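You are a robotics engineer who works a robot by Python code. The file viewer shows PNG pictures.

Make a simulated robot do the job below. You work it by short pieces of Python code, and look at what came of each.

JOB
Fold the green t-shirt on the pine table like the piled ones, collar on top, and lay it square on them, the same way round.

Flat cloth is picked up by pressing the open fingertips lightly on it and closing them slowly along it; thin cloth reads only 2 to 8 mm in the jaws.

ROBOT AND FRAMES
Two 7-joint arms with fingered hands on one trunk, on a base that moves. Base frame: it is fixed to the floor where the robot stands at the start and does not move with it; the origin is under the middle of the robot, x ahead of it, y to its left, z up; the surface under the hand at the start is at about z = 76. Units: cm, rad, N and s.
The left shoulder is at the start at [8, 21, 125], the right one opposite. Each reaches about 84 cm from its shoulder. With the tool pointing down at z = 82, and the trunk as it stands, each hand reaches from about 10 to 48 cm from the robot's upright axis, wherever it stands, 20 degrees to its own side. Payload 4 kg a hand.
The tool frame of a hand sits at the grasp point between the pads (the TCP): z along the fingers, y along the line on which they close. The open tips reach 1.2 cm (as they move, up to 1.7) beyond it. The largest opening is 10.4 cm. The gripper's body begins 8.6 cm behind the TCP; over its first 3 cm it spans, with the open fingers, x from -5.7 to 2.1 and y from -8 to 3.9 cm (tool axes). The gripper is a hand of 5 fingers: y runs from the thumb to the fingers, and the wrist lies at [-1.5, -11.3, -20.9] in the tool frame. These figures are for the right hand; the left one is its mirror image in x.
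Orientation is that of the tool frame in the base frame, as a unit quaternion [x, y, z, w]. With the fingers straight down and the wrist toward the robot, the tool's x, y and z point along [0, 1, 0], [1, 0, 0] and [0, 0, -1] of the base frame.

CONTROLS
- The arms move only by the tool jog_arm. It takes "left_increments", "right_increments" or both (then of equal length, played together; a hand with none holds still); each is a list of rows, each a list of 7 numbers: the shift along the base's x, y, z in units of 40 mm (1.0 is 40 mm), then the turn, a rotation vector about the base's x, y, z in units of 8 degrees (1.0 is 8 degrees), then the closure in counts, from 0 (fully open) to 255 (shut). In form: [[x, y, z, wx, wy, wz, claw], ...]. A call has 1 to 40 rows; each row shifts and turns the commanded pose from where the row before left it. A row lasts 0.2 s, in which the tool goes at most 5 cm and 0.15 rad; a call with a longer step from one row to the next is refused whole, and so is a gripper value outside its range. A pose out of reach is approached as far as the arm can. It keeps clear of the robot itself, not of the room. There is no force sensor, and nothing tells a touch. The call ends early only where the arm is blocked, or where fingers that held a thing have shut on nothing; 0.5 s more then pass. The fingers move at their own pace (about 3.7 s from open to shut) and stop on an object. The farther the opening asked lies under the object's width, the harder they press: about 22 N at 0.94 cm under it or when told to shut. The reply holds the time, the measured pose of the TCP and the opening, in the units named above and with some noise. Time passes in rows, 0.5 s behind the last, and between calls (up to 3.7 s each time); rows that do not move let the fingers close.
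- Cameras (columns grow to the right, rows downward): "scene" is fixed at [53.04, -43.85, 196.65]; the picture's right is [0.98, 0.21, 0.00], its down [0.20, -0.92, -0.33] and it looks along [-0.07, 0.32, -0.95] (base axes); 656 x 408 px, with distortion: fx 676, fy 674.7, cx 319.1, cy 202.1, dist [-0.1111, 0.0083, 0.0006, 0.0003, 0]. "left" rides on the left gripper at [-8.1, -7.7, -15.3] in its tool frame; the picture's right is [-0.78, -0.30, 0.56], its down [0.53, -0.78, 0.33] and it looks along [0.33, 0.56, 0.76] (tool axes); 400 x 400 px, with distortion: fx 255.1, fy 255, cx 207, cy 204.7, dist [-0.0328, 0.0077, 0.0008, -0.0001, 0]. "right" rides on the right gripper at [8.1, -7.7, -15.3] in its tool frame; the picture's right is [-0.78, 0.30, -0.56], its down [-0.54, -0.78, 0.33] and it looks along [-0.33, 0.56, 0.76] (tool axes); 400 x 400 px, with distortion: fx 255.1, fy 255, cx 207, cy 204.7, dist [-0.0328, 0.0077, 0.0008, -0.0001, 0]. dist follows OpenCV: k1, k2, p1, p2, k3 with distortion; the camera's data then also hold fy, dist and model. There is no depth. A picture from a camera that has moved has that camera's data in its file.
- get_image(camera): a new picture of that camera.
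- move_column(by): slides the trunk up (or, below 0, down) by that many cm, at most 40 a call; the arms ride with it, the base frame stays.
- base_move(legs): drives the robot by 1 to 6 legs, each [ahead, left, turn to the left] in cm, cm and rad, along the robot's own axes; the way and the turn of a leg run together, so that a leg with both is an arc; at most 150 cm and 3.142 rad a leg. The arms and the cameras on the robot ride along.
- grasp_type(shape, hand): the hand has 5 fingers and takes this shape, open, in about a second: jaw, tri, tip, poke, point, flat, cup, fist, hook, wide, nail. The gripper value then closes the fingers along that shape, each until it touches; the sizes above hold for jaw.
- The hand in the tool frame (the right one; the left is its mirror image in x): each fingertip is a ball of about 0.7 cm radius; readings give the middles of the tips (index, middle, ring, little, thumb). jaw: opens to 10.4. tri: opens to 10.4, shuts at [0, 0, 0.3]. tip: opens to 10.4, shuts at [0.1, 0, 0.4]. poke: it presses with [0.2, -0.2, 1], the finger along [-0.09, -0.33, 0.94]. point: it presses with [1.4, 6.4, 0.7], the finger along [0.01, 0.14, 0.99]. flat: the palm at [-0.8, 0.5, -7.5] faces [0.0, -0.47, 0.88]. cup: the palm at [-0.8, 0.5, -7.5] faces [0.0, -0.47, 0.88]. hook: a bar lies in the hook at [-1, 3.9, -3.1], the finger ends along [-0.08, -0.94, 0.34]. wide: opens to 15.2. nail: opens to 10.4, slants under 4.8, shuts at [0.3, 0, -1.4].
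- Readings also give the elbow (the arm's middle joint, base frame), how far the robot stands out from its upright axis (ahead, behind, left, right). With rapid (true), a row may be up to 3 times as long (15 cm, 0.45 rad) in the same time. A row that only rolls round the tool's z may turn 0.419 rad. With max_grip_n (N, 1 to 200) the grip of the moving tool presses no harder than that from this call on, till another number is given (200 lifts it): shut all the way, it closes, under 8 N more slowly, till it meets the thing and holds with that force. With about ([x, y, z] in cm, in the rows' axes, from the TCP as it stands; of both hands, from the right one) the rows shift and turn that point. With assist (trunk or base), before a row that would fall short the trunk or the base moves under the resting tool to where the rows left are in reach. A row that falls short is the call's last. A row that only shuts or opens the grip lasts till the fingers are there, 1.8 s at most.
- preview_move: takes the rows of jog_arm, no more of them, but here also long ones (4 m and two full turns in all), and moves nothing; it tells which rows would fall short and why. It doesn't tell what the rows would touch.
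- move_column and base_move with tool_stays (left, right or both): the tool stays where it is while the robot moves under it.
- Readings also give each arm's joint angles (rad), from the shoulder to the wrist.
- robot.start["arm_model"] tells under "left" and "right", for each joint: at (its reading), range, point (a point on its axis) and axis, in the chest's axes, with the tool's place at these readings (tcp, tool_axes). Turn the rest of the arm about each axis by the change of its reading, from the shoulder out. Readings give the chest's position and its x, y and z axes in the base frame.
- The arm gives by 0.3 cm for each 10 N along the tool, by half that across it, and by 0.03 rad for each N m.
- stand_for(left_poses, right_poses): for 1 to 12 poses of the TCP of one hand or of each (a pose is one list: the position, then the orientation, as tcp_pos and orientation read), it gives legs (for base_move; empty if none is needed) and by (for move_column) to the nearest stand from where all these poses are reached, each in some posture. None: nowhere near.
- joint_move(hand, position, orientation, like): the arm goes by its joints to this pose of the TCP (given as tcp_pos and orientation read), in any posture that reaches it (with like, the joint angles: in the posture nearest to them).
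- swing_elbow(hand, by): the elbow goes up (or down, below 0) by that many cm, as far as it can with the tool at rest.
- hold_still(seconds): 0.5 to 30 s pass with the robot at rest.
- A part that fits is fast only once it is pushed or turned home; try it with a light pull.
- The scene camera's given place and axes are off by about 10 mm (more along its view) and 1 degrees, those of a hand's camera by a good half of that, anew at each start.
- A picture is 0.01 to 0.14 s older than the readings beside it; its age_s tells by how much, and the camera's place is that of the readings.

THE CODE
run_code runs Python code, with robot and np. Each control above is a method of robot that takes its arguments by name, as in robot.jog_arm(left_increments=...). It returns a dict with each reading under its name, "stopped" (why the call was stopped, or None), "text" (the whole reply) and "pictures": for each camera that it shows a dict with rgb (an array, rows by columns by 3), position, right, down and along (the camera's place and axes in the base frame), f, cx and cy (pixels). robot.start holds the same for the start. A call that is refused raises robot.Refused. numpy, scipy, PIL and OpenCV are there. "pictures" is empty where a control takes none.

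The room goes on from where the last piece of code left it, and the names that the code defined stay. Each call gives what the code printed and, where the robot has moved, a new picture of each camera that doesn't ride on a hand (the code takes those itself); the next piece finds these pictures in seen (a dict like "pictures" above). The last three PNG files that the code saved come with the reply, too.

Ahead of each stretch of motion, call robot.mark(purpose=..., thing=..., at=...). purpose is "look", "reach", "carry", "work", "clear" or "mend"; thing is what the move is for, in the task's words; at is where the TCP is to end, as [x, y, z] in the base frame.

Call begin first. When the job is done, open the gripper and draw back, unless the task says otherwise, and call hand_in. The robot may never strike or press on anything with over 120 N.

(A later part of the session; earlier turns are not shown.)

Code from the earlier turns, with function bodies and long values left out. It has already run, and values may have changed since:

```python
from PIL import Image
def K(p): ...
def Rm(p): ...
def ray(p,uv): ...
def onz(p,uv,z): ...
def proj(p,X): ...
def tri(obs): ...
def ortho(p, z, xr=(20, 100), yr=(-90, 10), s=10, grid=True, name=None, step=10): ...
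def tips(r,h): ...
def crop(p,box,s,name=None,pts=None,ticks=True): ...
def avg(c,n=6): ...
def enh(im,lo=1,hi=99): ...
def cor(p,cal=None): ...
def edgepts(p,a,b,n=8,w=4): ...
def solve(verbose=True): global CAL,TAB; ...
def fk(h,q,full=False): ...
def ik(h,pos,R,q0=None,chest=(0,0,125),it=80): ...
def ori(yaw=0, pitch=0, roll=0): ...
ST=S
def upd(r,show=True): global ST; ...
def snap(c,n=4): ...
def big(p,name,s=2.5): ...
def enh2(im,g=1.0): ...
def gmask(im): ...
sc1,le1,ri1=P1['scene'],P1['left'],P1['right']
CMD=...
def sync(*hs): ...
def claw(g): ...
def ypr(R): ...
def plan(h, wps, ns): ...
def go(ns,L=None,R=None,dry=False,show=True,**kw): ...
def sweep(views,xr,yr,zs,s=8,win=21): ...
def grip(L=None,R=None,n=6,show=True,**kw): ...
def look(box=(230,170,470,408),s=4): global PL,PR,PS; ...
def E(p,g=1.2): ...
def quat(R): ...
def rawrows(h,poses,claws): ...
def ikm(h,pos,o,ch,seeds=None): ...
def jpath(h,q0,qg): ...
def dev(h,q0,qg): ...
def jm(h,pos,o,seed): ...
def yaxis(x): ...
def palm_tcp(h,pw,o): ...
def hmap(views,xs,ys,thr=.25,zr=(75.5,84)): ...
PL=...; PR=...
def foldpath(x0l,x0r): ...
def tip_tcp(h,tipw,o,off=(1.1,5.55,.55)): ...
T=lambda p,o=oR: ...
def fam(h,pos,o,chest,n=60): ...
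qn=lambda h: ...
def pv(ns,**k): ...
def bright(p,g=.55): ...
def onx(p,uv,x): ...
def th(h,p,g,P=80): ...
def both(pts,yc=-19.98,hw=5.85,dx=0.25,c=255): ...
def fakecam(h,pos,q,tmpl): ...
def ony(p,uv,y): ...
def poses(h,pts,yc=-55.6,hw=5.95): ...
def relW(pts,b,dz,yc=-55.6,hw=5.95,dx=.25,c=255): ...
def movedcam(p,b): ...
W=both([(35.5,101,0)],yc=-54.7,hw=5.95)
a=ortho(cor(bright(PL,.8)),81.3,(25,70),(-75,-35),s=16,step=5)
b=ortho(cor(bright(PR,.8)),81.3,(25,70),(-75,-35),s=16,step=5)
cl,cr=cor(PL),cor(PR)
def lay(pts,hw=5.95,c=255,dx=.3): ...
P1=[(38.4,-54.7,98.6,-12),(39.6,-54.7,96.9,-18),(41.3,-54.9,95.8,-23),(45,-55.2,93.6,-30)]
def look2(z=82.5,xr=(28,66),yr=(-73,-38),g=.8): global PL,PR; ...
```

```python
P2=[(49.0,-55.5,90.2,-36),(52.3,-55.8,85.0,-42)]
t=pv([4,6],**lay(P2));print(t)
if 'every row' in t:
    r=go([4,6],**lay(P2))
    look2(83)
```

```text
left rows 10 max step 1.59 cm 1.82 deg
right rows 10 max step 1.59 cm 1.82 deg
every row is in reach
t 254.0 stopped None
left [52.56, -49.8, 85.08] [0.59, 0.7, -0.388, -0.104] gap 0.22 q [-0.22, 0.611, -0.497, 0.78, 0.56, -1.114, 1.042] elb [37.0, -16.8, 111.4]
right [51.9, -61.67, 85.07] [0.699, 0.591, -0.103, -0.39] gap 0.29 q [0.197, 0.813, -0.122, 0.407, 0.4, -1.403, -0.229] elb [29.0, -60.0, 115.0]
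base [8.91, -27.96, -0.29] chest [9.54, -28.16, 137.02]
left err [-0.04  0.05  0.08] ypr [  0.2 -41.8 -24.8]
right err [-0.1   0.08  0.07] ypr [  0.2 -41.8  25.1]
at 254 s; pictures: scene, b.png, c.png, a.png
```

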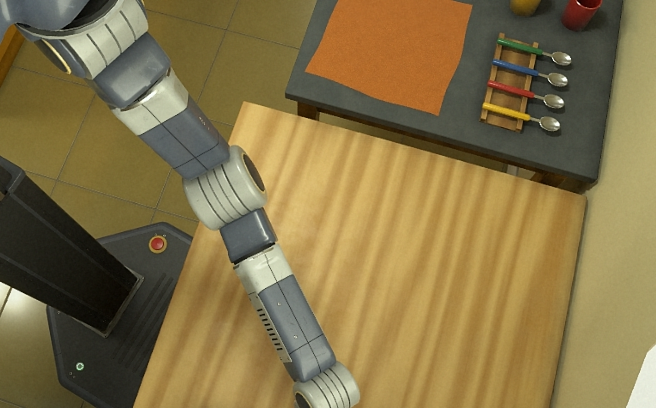

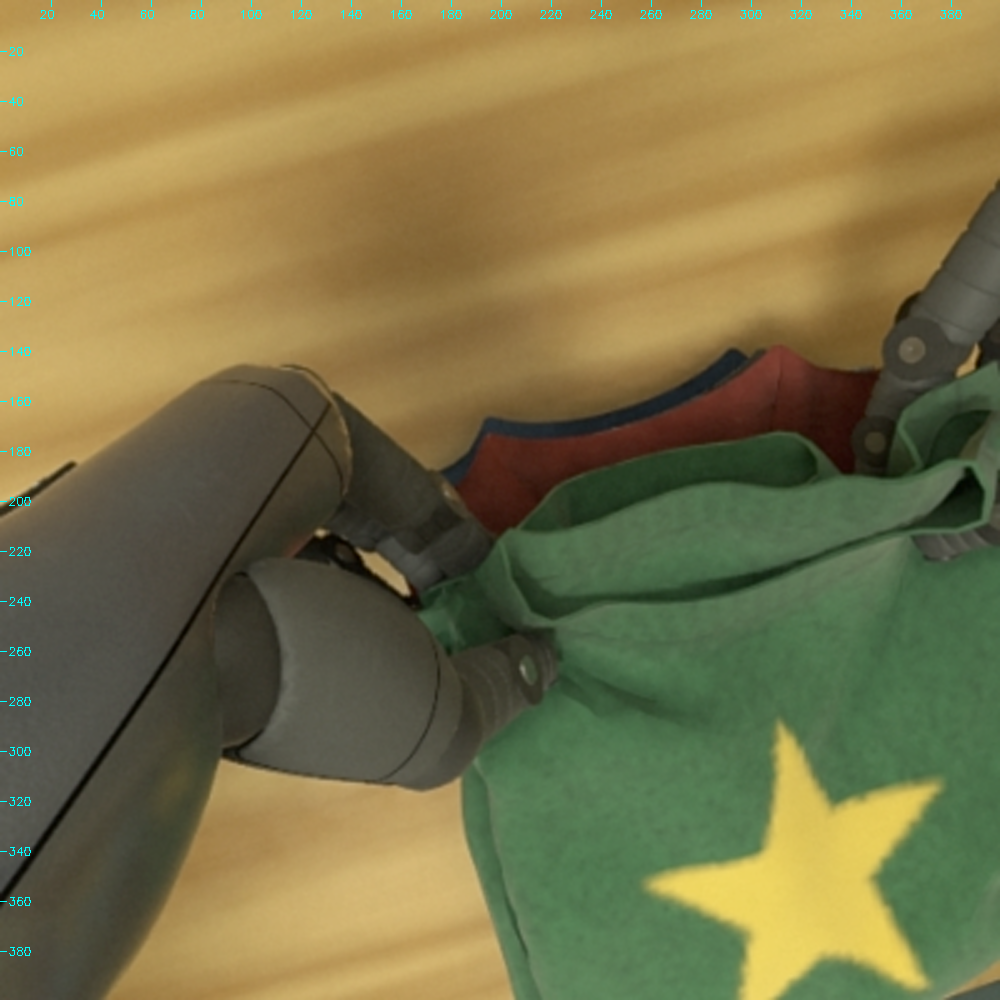

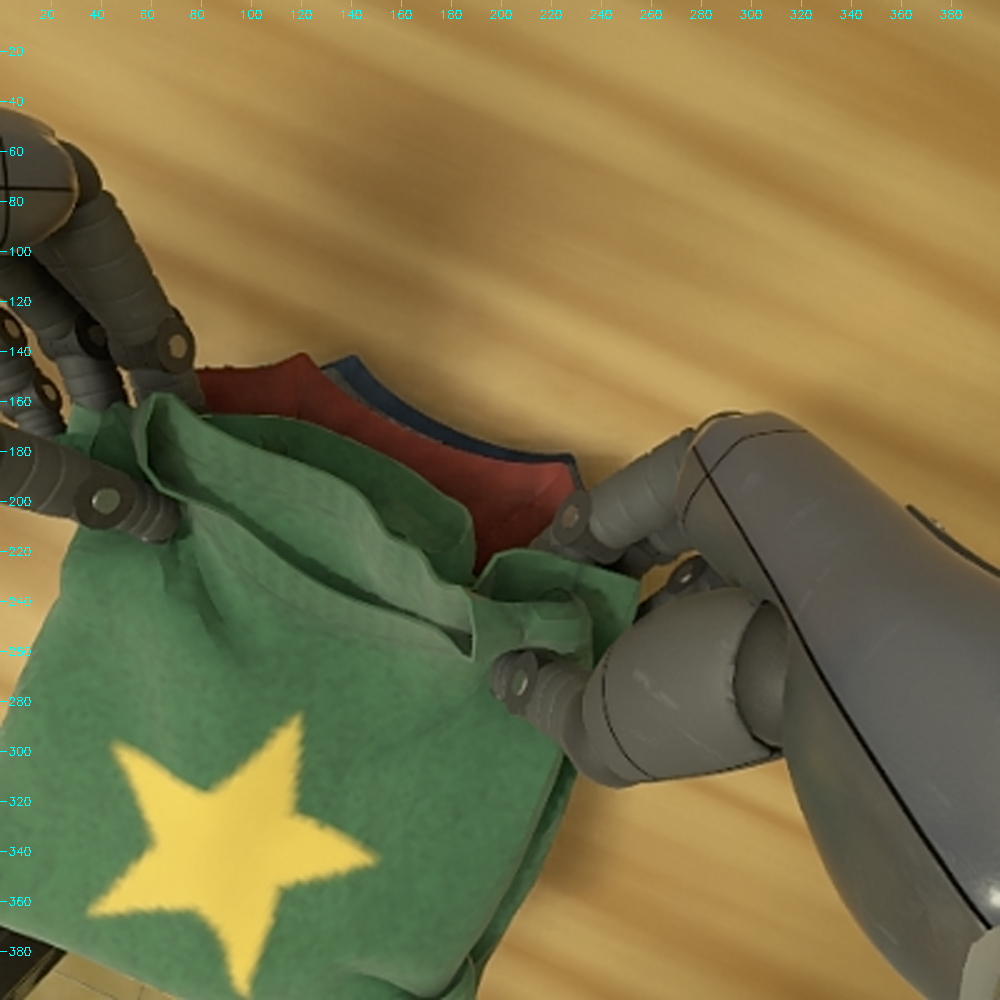

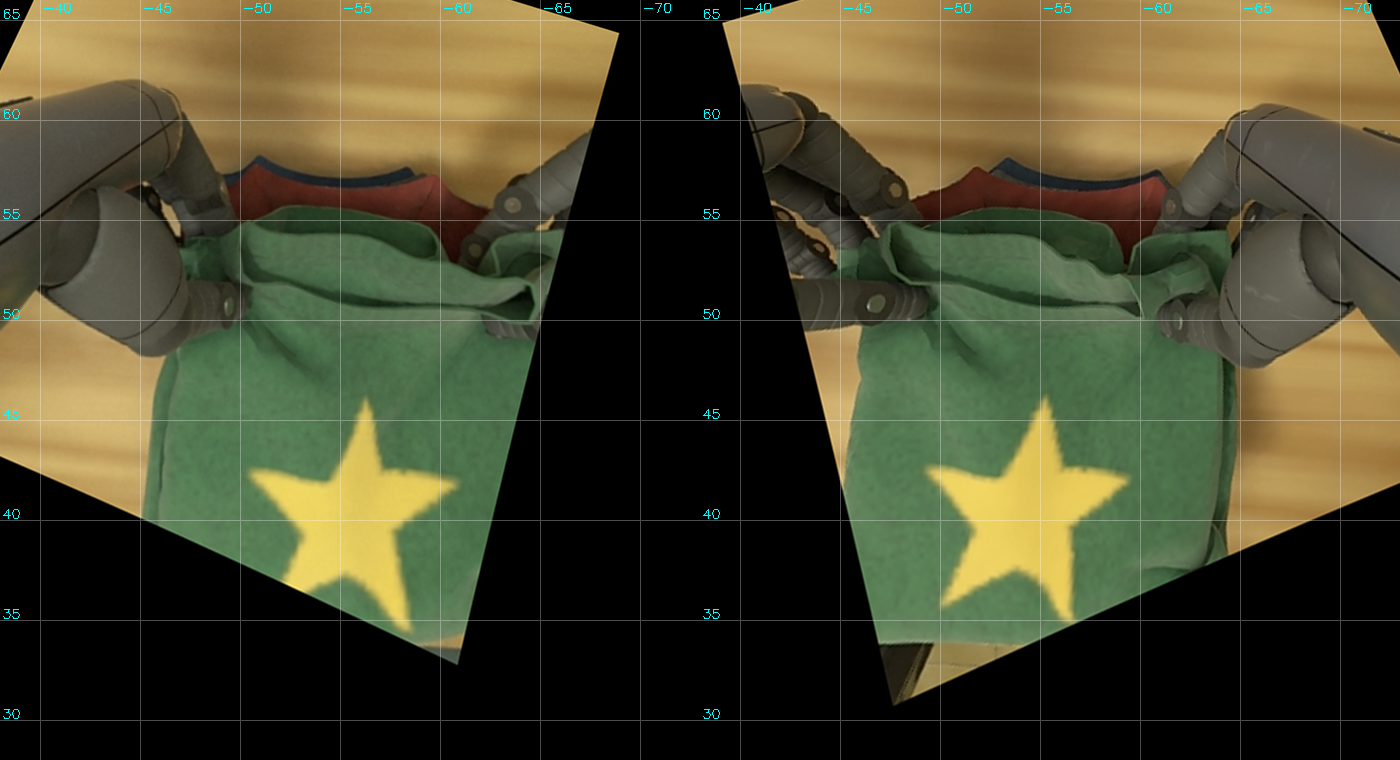

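```python
cl,cr=cor(PL),cor(PR)
for nm,ob in [('star top',[(cl,(311.5,286)),(cr,(120,284))]),('star l',[(cl,(256,354)),(cr,(44,296))]),('star r',[(cl,(377,311)),(cr,(152,343))]),('star lr',[(cl,(372,396)),(cr,(99,399))]),('crotch',[(cl,(330,382)),(cr,(79,364))]),('red L',[(cl,(193,172)),(cr,(121,141))]),('red R',[(cl,(311,138)),(cr,(226,185))]),('collar L',[(cl,(200,213)),(cr,(61,158))]),('collar R',[(cl,(388,185)),(cr,(188,236))])]:
    X,e=tri(ob);print(nm,X.round(1),np.round(e,2))
print(onz(cr,[(0,369),(25,378)],85),onz(cr,[(0,369),(25,378)],84))
q=dict(ri1);q['cam']='right'
a=ortho(cor(q),81.3,(28,66),(-73,-38),s=20,step=5);b=ortho(cor(bright(PR,.8)),85.3,(28,66),(-73,-38),s=20,step=5)
Image.fromarray(np.hstack([a,b])).save('a.png')
```

```text
star top [ 47.4 -55.8  84.9] [0.03 0.03]
star l [ 44.2 -50.4  85.1] [0.03 0.03]
star r [ 44.  -59.7  85.4] [0.01 0.01]
star lr [ 38.2 -57.2  86. ] [0.07 0.07]
crotch [ 40.  -54.8  85.5] [0.02 0.02]
red L [ 57.7 -50.8  80.5] [0.14 0.14]
red R [ 57.1 -60.9  80.7] [0.02 0.02]
collar L [ 55.5 -50.2  87.3] [0.13 0.13]
collar R [ 54.  -59.7  89.4] [0.06 0.06]
[[ 36.28 -48.29  85.  ]
 [ 36.37 -50.58  85.  ]] [[ 35.08 -47.62  84.  ]
 [ 35.19 -50.04  84.  ]]
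at 254 s; pictures: a.png
```

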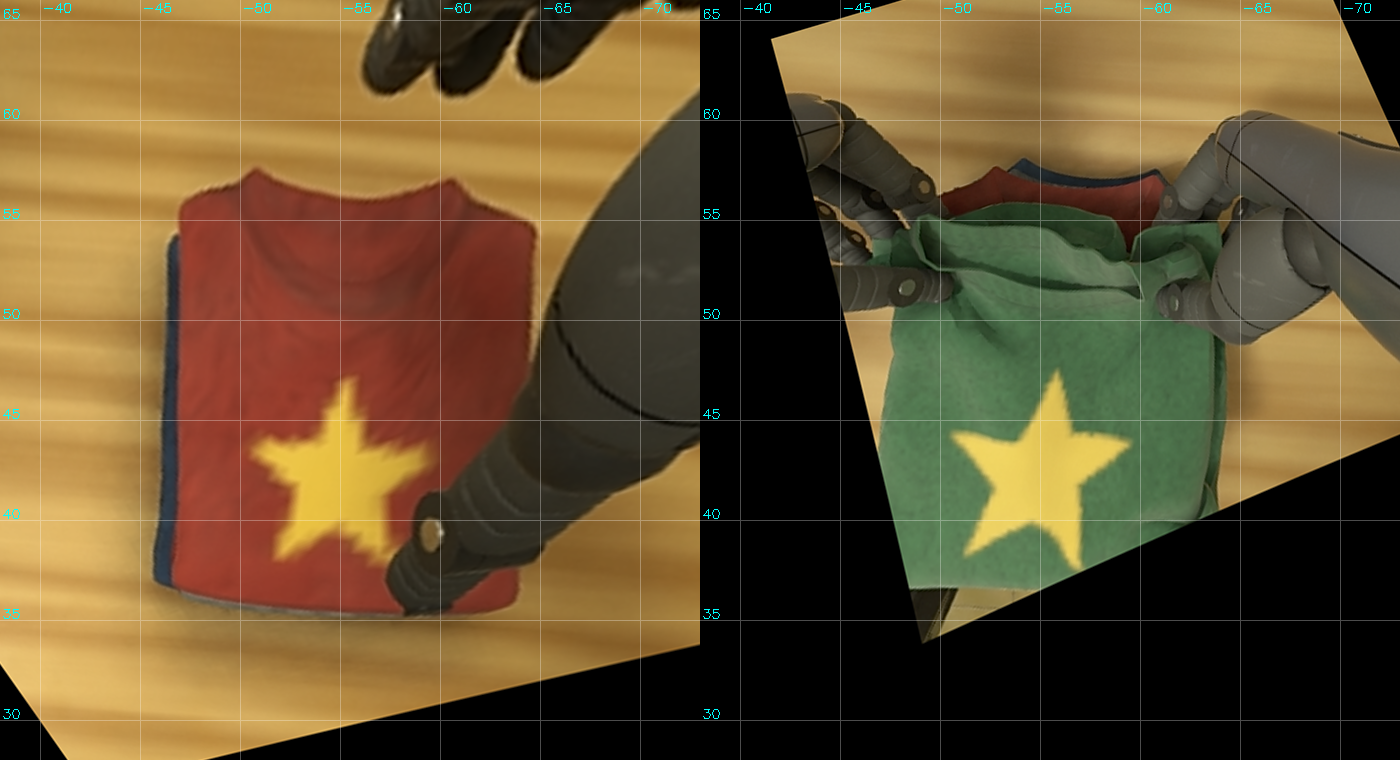

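```python
def thw(h,p,g,P):
    return th(h,p,g,P)
g=2.3
def seq(h,y,dx):
    return [(CMD[h]['p']+[0.2,0,0.1],(0,-41,25 if h=='right' else -25),claw(g)),
            th(h,(53.0+dx,y,85.6),g,-33),th(h,(56.0+dx,y,84.7),g,-24),th(h,(59.3+dx,y,84.2),g,-16),th(h,(60.3+dx,y,88.5),g,-14)]
WL=seq('left',-50.2,.3);WR=seq('right',-61.0,-.3)
for w in WR:
    R_=ori(*w[1]);print(w[0].round(1),'ring',(w[0]+R_@[-2.75,g/2+.8,.3]).round(1),'mid',(w[0]+R_@[-1.1,g/2+.8,.8]).round(1))
ns=[4,3,3,3,3]
t=pv(ns,L=WL,R=WR);print(t)
```

```text
[ 52.2 -61.8  85.1] ring [ 52.7 -64.1  82.7] mid [ 52.9 -62.4  82.9]
[ 54.7 -61.3  85.1] ring [ 55.6 -63.7  82.8] mid [ 55.7 -62.   83. ]
[ 57.8 -61.3  84.5] ring [ 59.  -63.7  82.4] mid [ 59.1 -62.   82.6]
[ 61.1 -61.3  84.3] ring [ 62.6 -63.7  82.4] mid [ 62.6 -62.   82.6]
[ 62.1 -61.3  88.6] ring [ 63.6 -63.7  86.8] mid [ 63.7 -62.   87. ]
left rows 16 max step 2.05 cm 3.22 deg
right rows 16 max step 2.05 cm 3.22 deg
every row is in reach
at 258 s; pictures: scene
```

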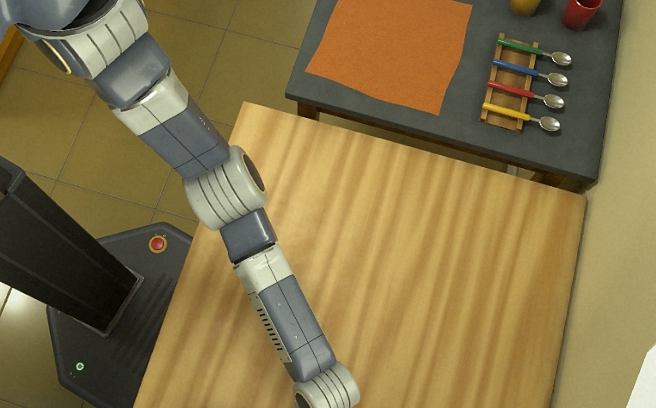

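```python
robot.mark(purpose='clear',thing='green t-shirt: let go and lay the collar flat',at=[62,-55.7,88.6])
g=3.4
def seq(h,y,dx):
    return [(CMD[h]['p']+[0.1,0,0.4],(0,-39,25 if h=='right' else -25),claw(g)),
            th(h,(53.0+dx,y,86.1),g,-30),th(h,(56.0+dx,y,84.8),g,-20),th(h,(59.3+dx,y,84.2),g,-13),th(h,(60.3+dx,y,88.5),g,-12)]
WL=seq('left',-50.2,.3);WR=seq('right',-61.0,-.3)
for w in WR:
    R_=ori(*w[1]);print(w[0].round(1),'ring',(w[0]+R_@[-2.75,g/2+.8,.3]).round(1),'mid',(w[0]+R_@[-1.1,g/2+.8,.8]).round(1))
r=go([6,4],L=WL[:2],R=WR[:2])
print(tips(ST,'left').round(1));print(tips(ST,'right').round(1))
look2(85)
```

```text
[ 52.1 -61.8  85.4] ring [ 53.1 -64.1  82.7] mid [ 53.3 -62.4  82.9]
[ 55.3 -61.3  85.4] ring [ 56.7 -63.7  83. ] mid [ 56.8 -62.   83.2]
[ 58.3 -61.3  84.6] ring [ 60.2 -63.7  82.4] mid [ 60.3 -62.   82.6]
[ 61.6 -61.3  84.3] ring [ 63.8 -63.7  82.4] mid [ 63.8 -62.   82.6]
[ 62.6 -61.3  88.7] ring [ 64.8 -63.7  86.8] mid [ 64.8 -62.   87. ]
t 260.5 stopped None
left [55.86, -49.76, 85.43] [0.627, 0.707, -0.327, -0.033] gap 3.43 q [-0.18, 0.586, -0.574, 0.857, 0.415, -1.007, 1.1] elb [36.8, -15.8, 111.1]
right [55.19, -61.26, 85.52] [0.706, 0.627, -0.031, -0.328] gap 3.45 q [0.197, 0.737, -0.086, 0.56, 0.456, -1.312, -0.295] elb [27.5, -59.1, 113.4]
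base [8.91, -27.96, -0.29] chest [9.53, -28.15, 136.97]
left err [-0.01  0.1  -0.02] ypr [  0.1 -30.2 -24.8]
right err [-0.08  0.08  0.07] ypr [  0.1 -30.1  25.1]
[[ 57.9 -50.5  84.2]
 [ 57.5 -49.   83.5]
 [ 57.5 -47.4  83.2]
 [ 57.8 -45.5  83.5]
 [ 53.5 -49.9  86.4]]
[[ 57.2 -60.6  84.3]
 [ 56.8 -62.1  83.5]
 [ 56.8 -63.8  83.3]
 [ 57.1 -65.8  83.6]
 [ 52.9 -61.2  86.6]]
at 261 s; pictures: scene, b.png, c.png, a.png
```

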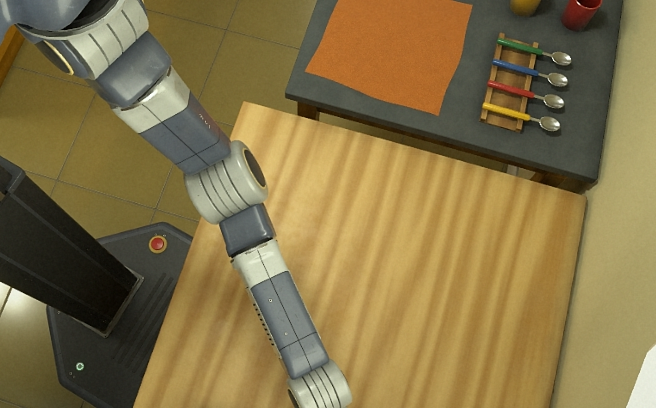

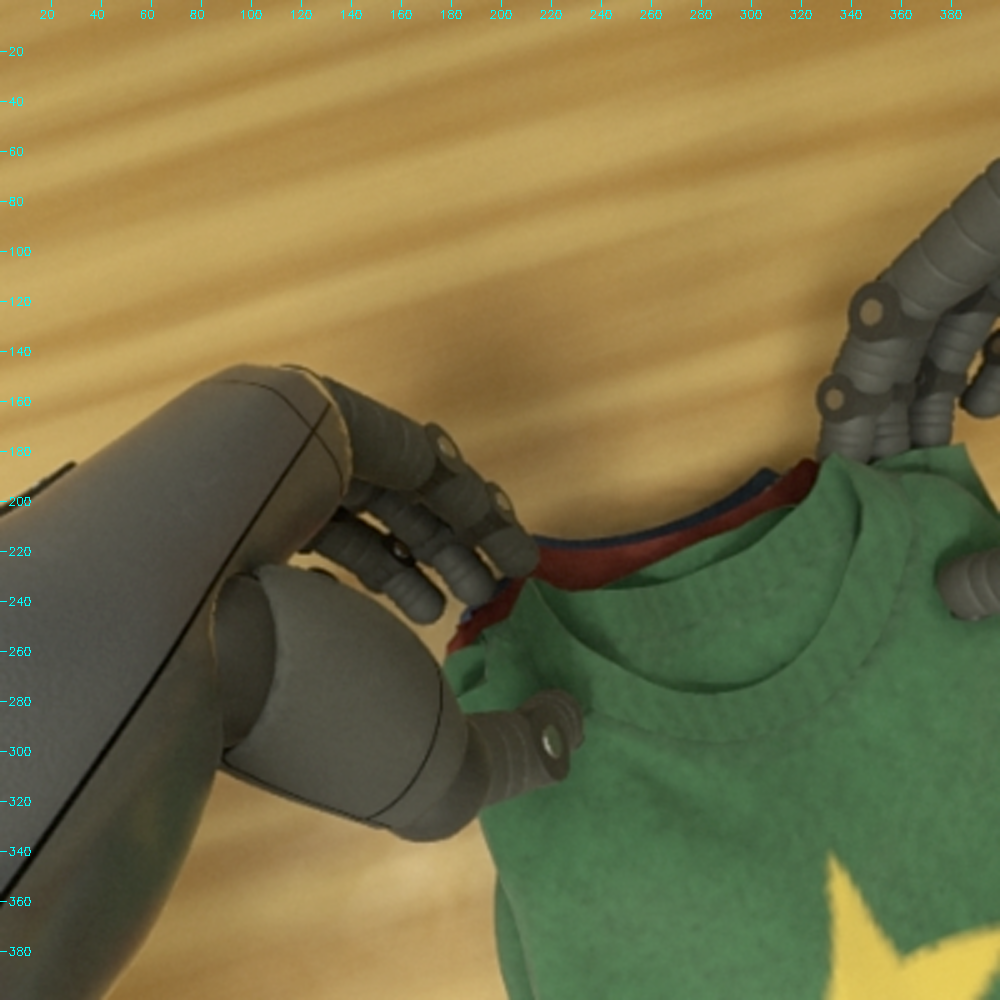

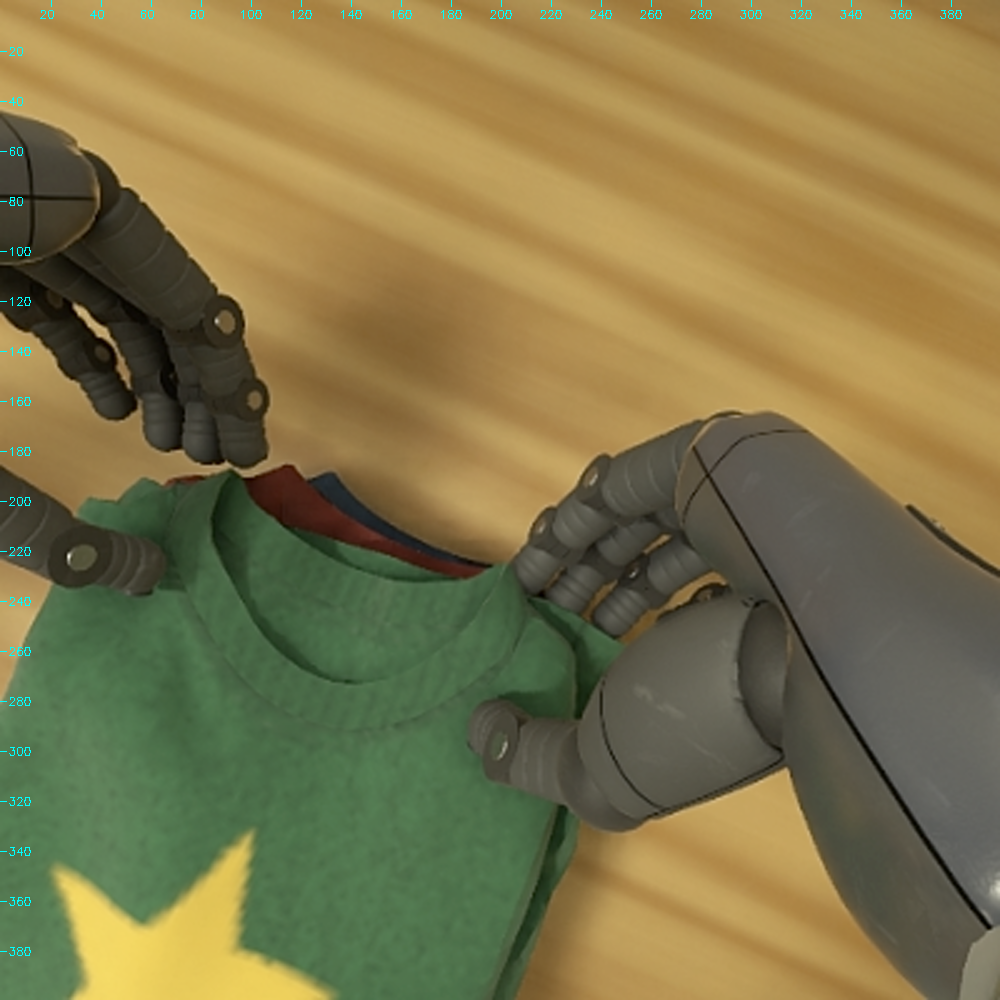

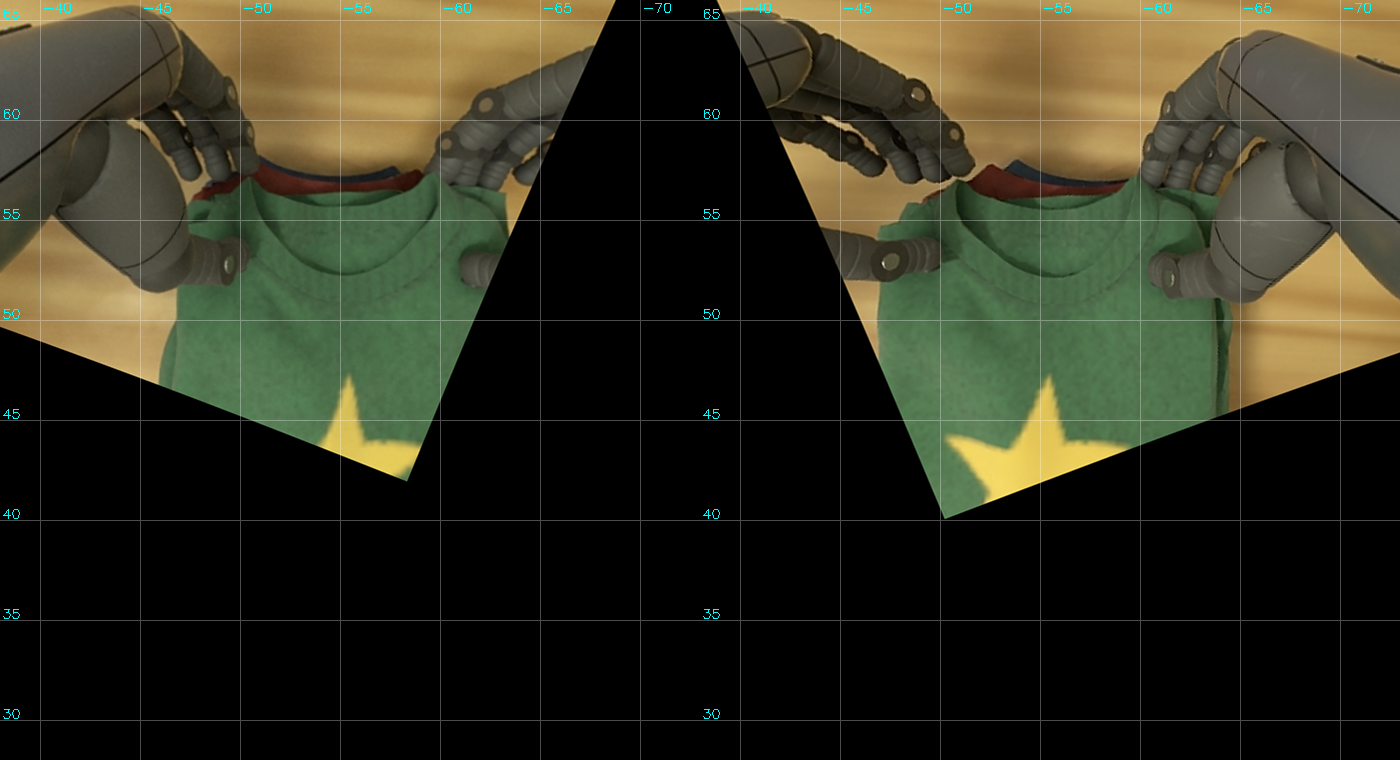

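```python
robot.mark(purpose='clear',thing='green t-shirt: draw the hands back from the pile',at=[45,-55.7,100])
WL=[((58.2,-49.3,86.3),(0,-24,-25),claw(5)),((57,-47.5,93),(0,-20,-25),claw(8)),((45,-44,100),(0,-16,-25),0)]
WR=[((57.6,-61.7,86.3),(0,-24,25),claw(5)),((56.5,-63,93),(0,-20,25),claw(8)),((45,-66,100),(0,-16,25),0)]
t=pv([3,4,6],L=WL,R=WR);print(t)
if 'every row' in t:
    r=go([3,4,6],L=WL,R=WR)
    look2(84.5)
    hmap([PL,PR],[57,56,54,52,50,48,46,44,42,40,38,37,36],[-47,-48,-50,-52,-54,-56,-58,-60,-62,-63,-64],thr=.3,zr=(79,90))
```

```text
left rows 13 max step 3.1 cm 2.43 deg
right rows 13 max step 2.99 cm 2.43 deg
every row is in reach
t 263.9 stopped None
left [44.98, -43.84, 100.03] [0.661, 0.706, -0.249, 0.052] gap 9.66 q [-0.08, 0.166, -0.667, 1.854, -0.058, -1.48, 1.244] elb [26.3, -10.1, 107.1]
right [44.93, -65.92, 100.06] [0.706, 0.662, 0.054, -0.248] gap 9.88 q [0.445, 0.419, 0.021, 1.504, 0.538, -1.824, -0.38] elb [18.8, -57.2, 108.8]
base [8.91, -27.96, -0.29] chest [9.45, -28.13, 136.97]
left err [-0.02  0.16  0.03] ypr [  0.1 -16.4 -24.8]
right err [-0.07  0.08  0.06] ypr [ -0.1 -16.2  24.9]
y    [-47 -48 -50 -52 -54 -56 -58 -60 -62 -63 -64]
57 [83.5 83.2 83.7 81.3 81.7 82.3 83.2 84.3 84.4 84.  86.5]
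56 [84.4 83.8 84.4 80.5 81.9 84.  83.2 84.7 84.7 84.3  nan]
54 [84.3 84.3 85.  80.5 83.8 84.  84.7 85.  85.  84.4 84.3]
52 [84.1 87.  85.  84.9 84.3 84.3 84.6 85.  79.  87.3 84.4]
50 [83.7  nan 85.6 85.3 84.9 84.6 84.7 85.3 87.6 87.6 84.3]
48 [86.5  nan 85.6 85.6 85.3 85.  84.9 85.2 88.  87.4 83.8]
46 [87.  87.  85.2 85.5 85.5 85.2 84.9 85.2 87.9 87.1 84. ]
44 [ nan 85.3 85.2 85.3 85.6 85.2 85.2 85.3 89.5 87.6 84. ]
42 [86.8 88.3 85.2 85.3 85.3 85.2 85.2 86.2 89.5 89.7 84.1]
40 [87.  85.2 85.2 85.2 85.3 85.5 85.8 86.1 86.1 86.2  nan]
38 [ nan 85.2 85.2 85.2 85.3 85.6 85.8 84.3 82.9 80.7 85.2]
37 [85.  85.2 85.3 85.3 85.3 85.3 85.5 83.5 82.5 81.4 80.7]
36 [85.  81.3 82.8 82.2 83.4 84.3 83.5 83.5 81.9 81.4 80.7]
at 264 s; pictures: scene, b.png, c.png, a.png
```

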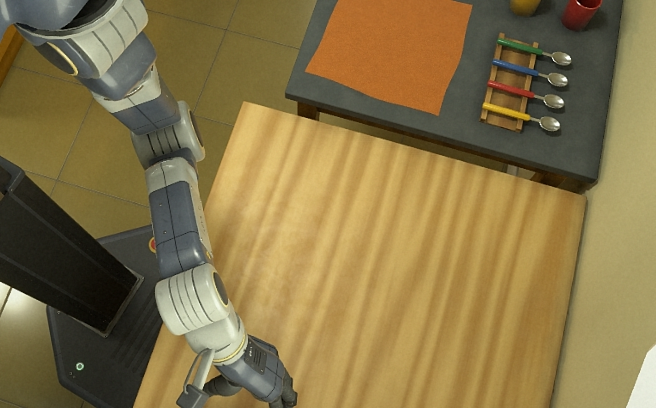

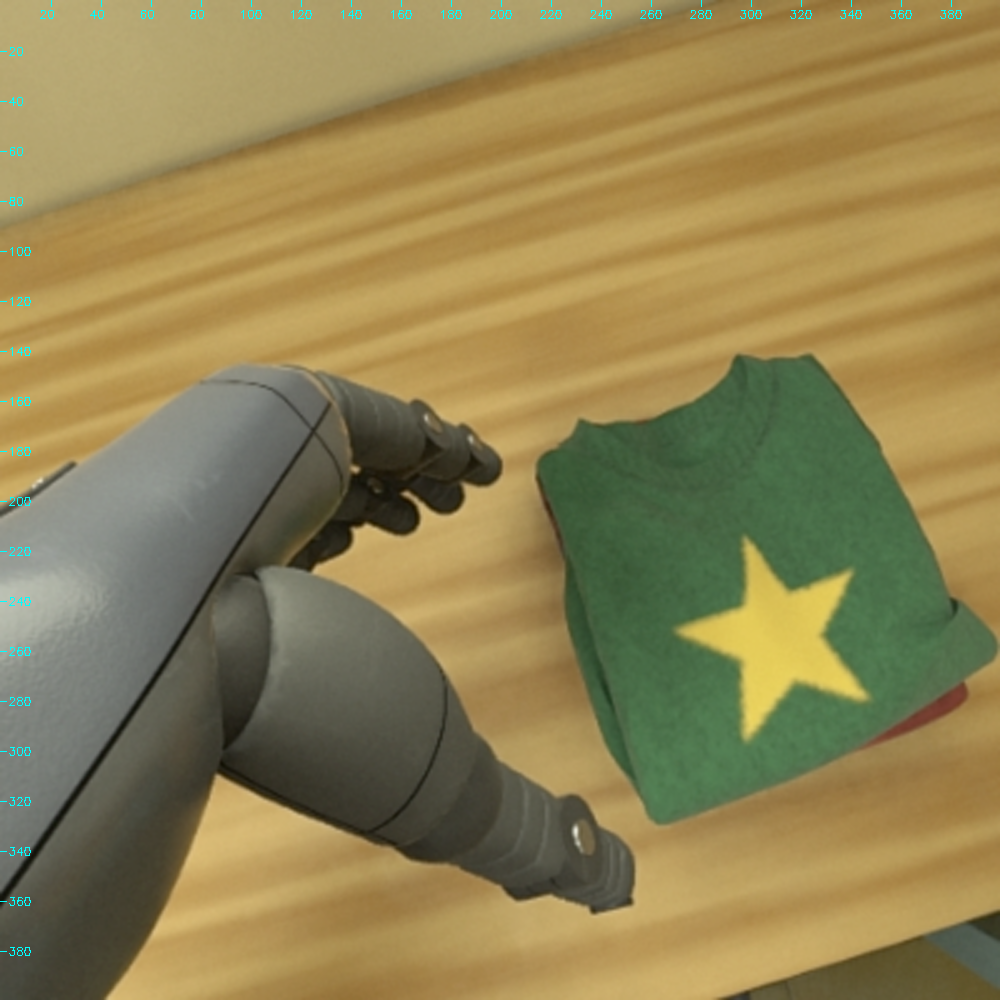

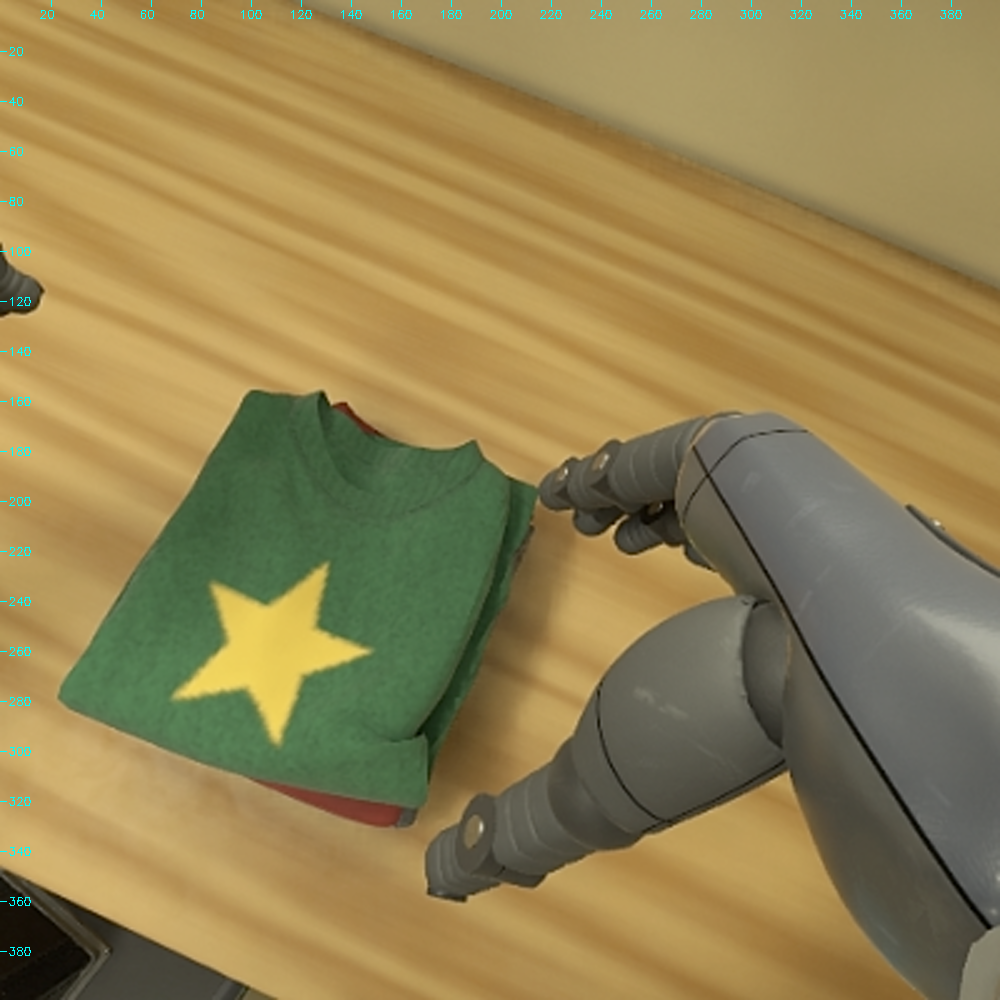

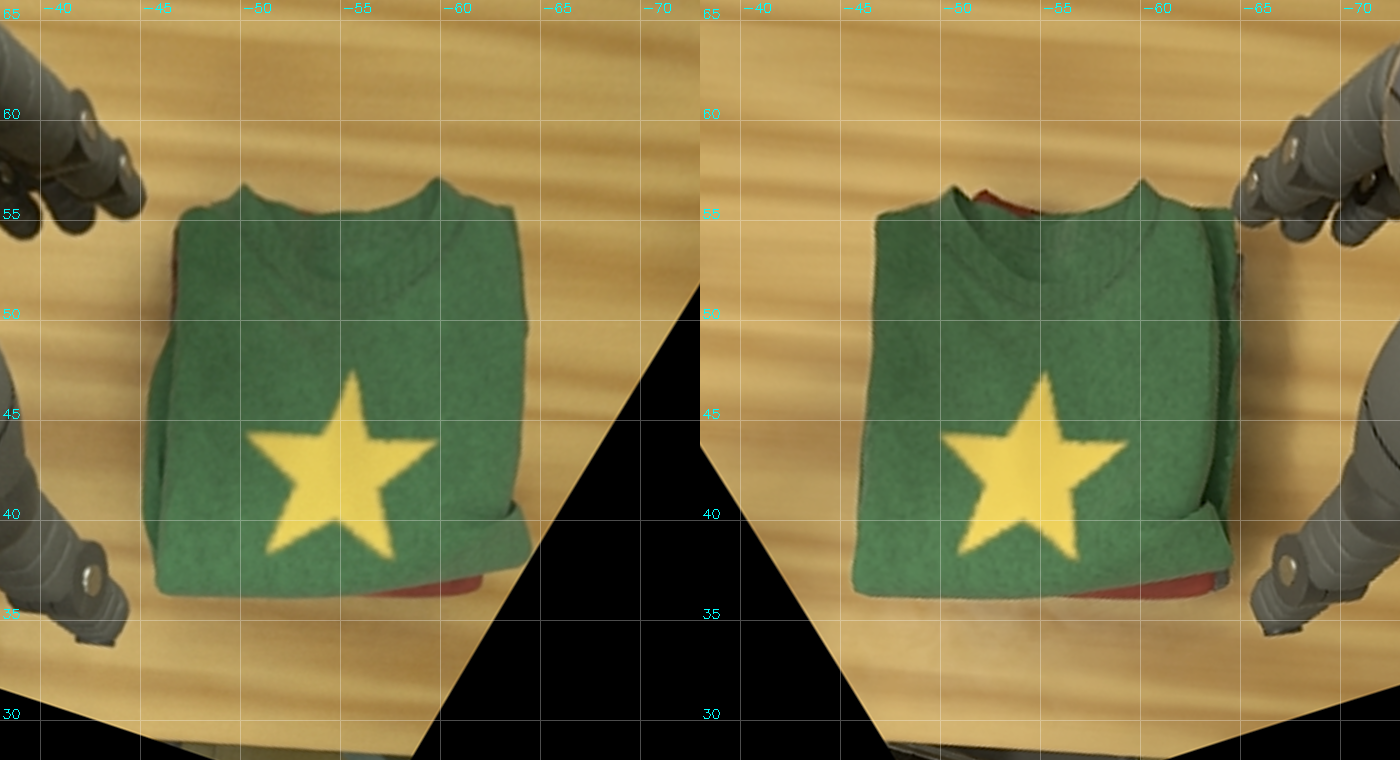

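```python
oL=(-88,29,0)
PT=lambda x,z,y=-52.3:(palm_tcp('left',(x,y,z),oL),oL,0)
WL=[PT(41,99.5)];WR=[((34,-64,111),(0,5,25),0)]
print(pv([14],L=WL,R=WR))
# as it would be with the trunk 9 lower
print(pv([14,4,3,3,3,4],L=WL+[PT(41,83.2+9),PT(42,88+9),PT(50.5,88+9),PT(51,83.2+9),PT(50,92+9)]))
```

```text
left rows 14 max step 1.39 cm 9.62 deg
right rows 14 max step 1.51 cm 2.02 deg
every row is in reach
left rows 31 max step 3.89 cm 10.07 deg
every row is in reach
at 266 s; pictures: scene
```

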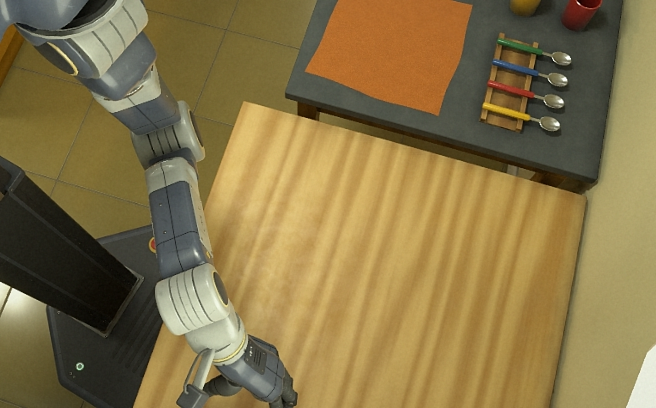

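```python
robot.mark(purpose='work',thing='green t-shirt: pat it flat on the pile',at=[float(v) for v in PT(41,83.3)[0]])
upd(robot.grasp_type(shape='flat',hand='left'),False);CMD['left']['c']=0
r=go([17],L=WL,R=WR)
if not r['stopped']:
    r=upd(robot.move_column(by=-9),False);print(r['stopped'])
    for h in ('left','right'): CMD[h]['p']=CMD[h]['p']+[0,0,-9]
    r=go([3,3],L=[PT(41,85.5),PT(41,83.2)])
    print(tips(r,'left').round(1))
    look2(83.5)
```

```text
t 271.6 stopped None
left [40.16, -55.46, 92.65] [0.968, 0.019, 0.006, 0.251] gap 0.0 q [0.169, 0.157, -0.976, 1.358, 1.07, -0.531, -1.068] elb [26.5, -8.8, 107.2]
right [33.89, -63.89, 111.13] [0.684, 0.696, 0.183, -0.123] gap 9.88 q [1.22, 0.22, -0.36, 2.08, 1.068, -2.011, -0.389] elb [10.6, -55.1, 107.3]
base [8.91, -27.96, -0.29] chest [9.33, -28.12, 136.98]
left err [-0.15  0.06 -0.05] ypr [-87.8  29.1   0.1]
right err [-0.11  0.11  0.13] ypr [-0.1  5.  25. ]
None
t 274.9 stopped None
left [40.24, -55.52, 77.14] [0.967, 0.02, 0.006, 0.253] gap 0.0 q [0.072, 0.213, -0.965, 1.086, 1.538, -0.401, -1.517] elb [28.2, -9.5, 98.4]
right [33.73, -63.82, 102.1] [0.684, 0.696, 0.183, -0.123] gap 9.88 q [1.218, 0.22, -0.358, 2.077, 1.065, -2.011, -0.394] elb [10.6, -55.1, 98.3]
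base [8.91, -27.96, -0.29] chest [9.14, -27.97, 128.0]
left err [-0.07  0.    0.74] ypr [-87.7  29.3   0.1]
[[ 39.3 -62.7  84.2]
 [ 41.6 -63.8  84.1]
 [ 43.8 -62.8  84. ]
 [ 45.9 -60.2  84. ]
 [ 36.4 -58.3  84.1]]
at 275 s; pictures: scene, b.png, c.png, a.png
```

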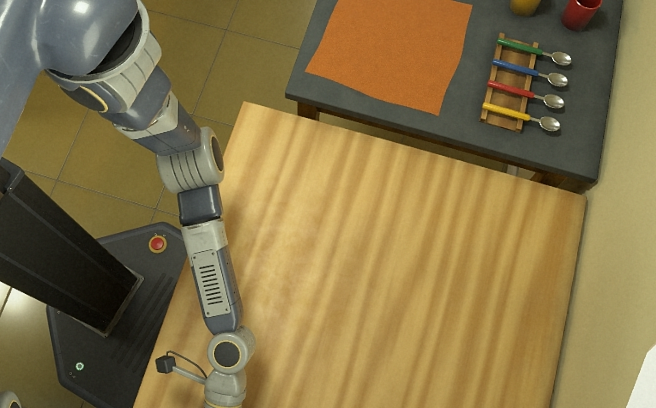

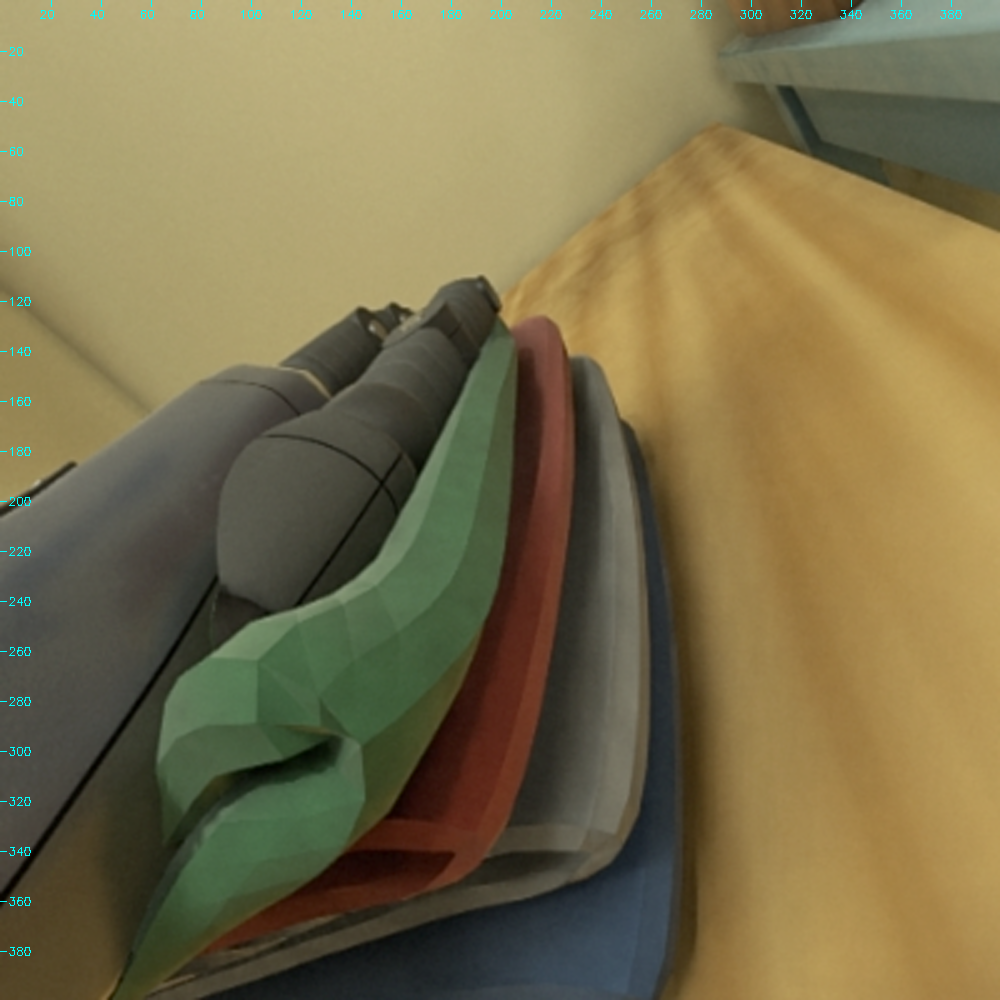

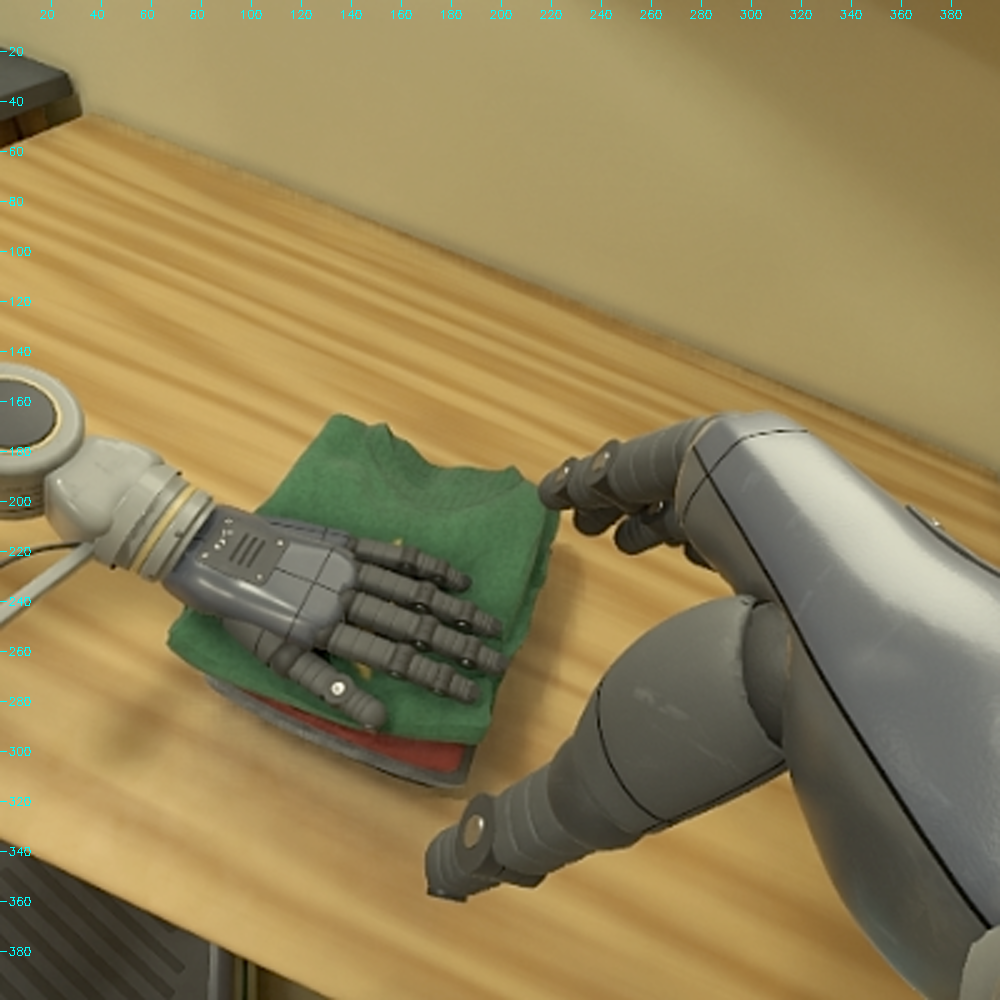

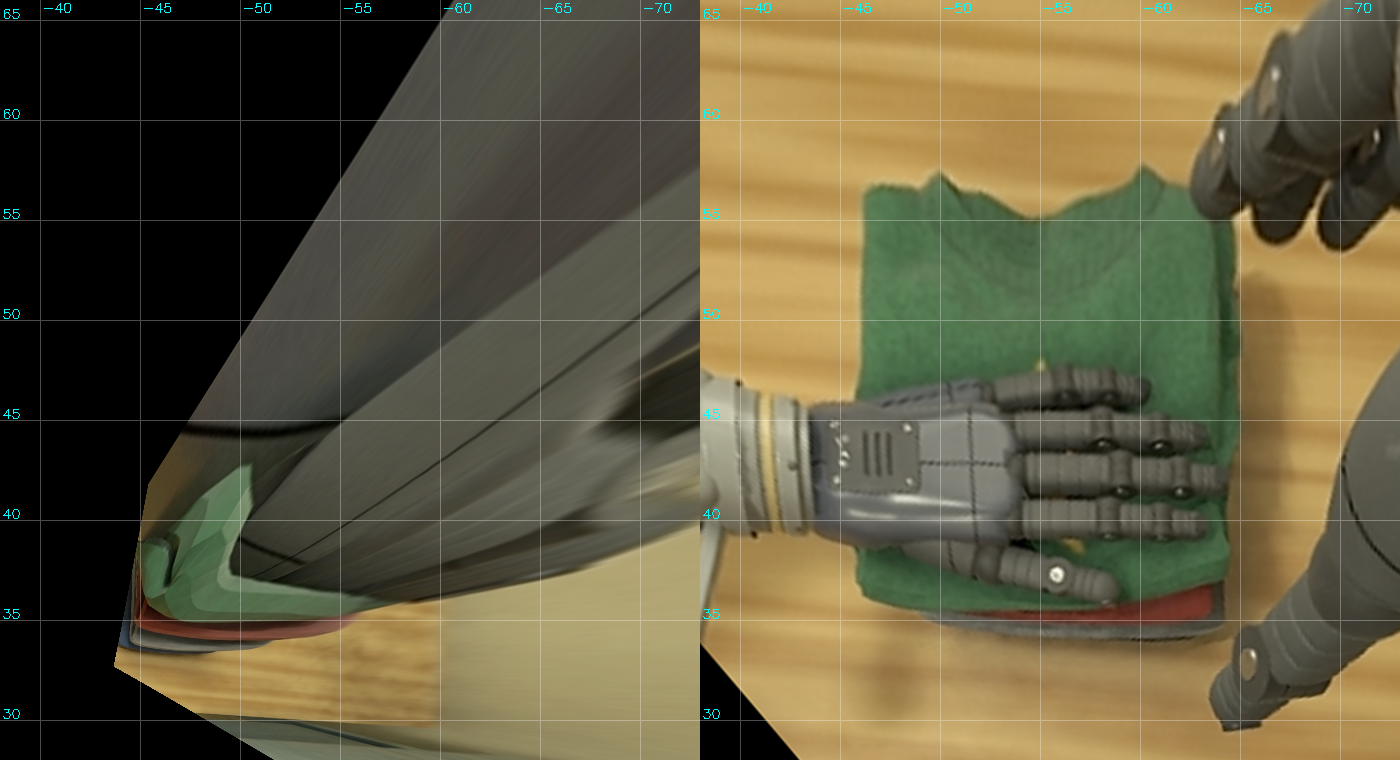

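```python
W1=[PT(41.2,87.5),PT(50.5,87.8),PT(51,85),PT(51,83.55)]
t=pv([3,4,2,3],L=W1);print(t)
if 'every row' in t:
    r=go([3,4,2,3],L=W1)
    robot.mark(purpose='clear',thing='green t-shirt: draw the hand back from the pile',at=[32,-40,98])
    W2=[PT(50.8,88.5),((42,-48,92),(-55,22,-8),0),((32,-40,99),(-22,8,-15),0)]
    t=pv([3,6,6],L=W2);print(t)
    if 'every row' in t and not r['stopped']:
        r=go([3,6,6],L=W2)
        look2(84)
        hmap([PL,PR],[56,54,52,50,48,46,44,42,40,38,37],[-47,-48,-50,-52,-54,-56,-58,-60,-62,-63,-64],thr=.3,zr=(80,88))
```

```text
left rows 12 max step 3.13 cm 0.0 deg
every row is in reach
t 279.8 stopped None
left [50.2, -55.5, 77.3] [0.968, 0.016, 0.002, 0.25] gap 0.0 q [-0.044, 0.457, -0.794, 0.799, 1.789, -0.564, -1.691] elb [34.5, -12.5, 100.5]
right [33.75, -63.84, 102.09] [0.684, 0.696, 0.183, -0.123] gap 9.88 q [1.22, 0.218, -0.356, 2.079, 1.065, -2.012, -0.396] elb [10.6, -55.0, 98.4]
base [8.91, -27.96, -0.29] chest [9.21, -28.01, 128.04]
left err [-0.11  0.02  0.55] ypr [-88.   29.   -0.3]
left rows 15 max step 2.99 cm 7.17 deg
every row is in reach
t 283.9 stopped None
left [31.94, -39.98, 99.02] [0.826, 0.545, -0.068, 0.128] gap 0.0 q [0.363, -0.897, -1.21, 2.285, -0.892, -0.951, 0.422] elb [-1.3, -10.1, 109.9]
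right [33.82, -63.88, 102.11] [0.684, 0.696, 0.183, -0.123] gap 9.88 q [1.216, 0.22, -0.358, 2.079, 1.066, -2.011, -0.389] elb [10.6, -55.1, 98.3]
base [8.91, -27.96, -0.29] chest [9.21, -28.09, 128.0]
left err [-0.06  0.02  0.02] ypr [-22.1   7.9 -14.7]
y    [-47 -48 -50 -52 -54 -56 -58 -60 -62 -63 -64]
56 [84.5 84.8 84.7 84.1 83.5 84.8 83.8 83.8 88.  88.  80. ]
54 [84.1 85.  84.8 84.4 83.8 85.7 84.4 88.  87.5 83.5 83.3]
52 [83.9  nan 85.  84.8 84.4 86.9 84.5 84.8 88.  87.7 83.6]
50 [82.9  nan 84.8 84.7 84.8 84.5 85.  85.  86.3 80.9 80.8]
48 [85.9 86.2 84.7 84.7 84.8 84.7 84.5 84.7 86.5 86.2 83.9]
46 [82.7 85.1 84.8 85.  85.  84.7 84.4 84.7  nan  nan 83.8]
44 [ nan 85.  84.8 85.1 85.1 84.7 84.5 84.7 83.5 83.8 83.8]
42 [87.5 84.8 84.7 85.  85.  84.8 84.7 85.6 87.1 86.9 83.9]
40 [80.  84.7 84.5 84.7 84.8 84.8 84.8 85.6 80.2 80.6 80.8]
38 [86.9 80.3 84.5 84.4 84.4 84.7 84.8 80.2 81.7 80.6 80.6]
37 [87.1 80.8 82.  84.4 84.4 84.5 84.4 82.4 80.  80.  80.6]
at 284 s; pictures: scene, b.png, c.png, a.png
```

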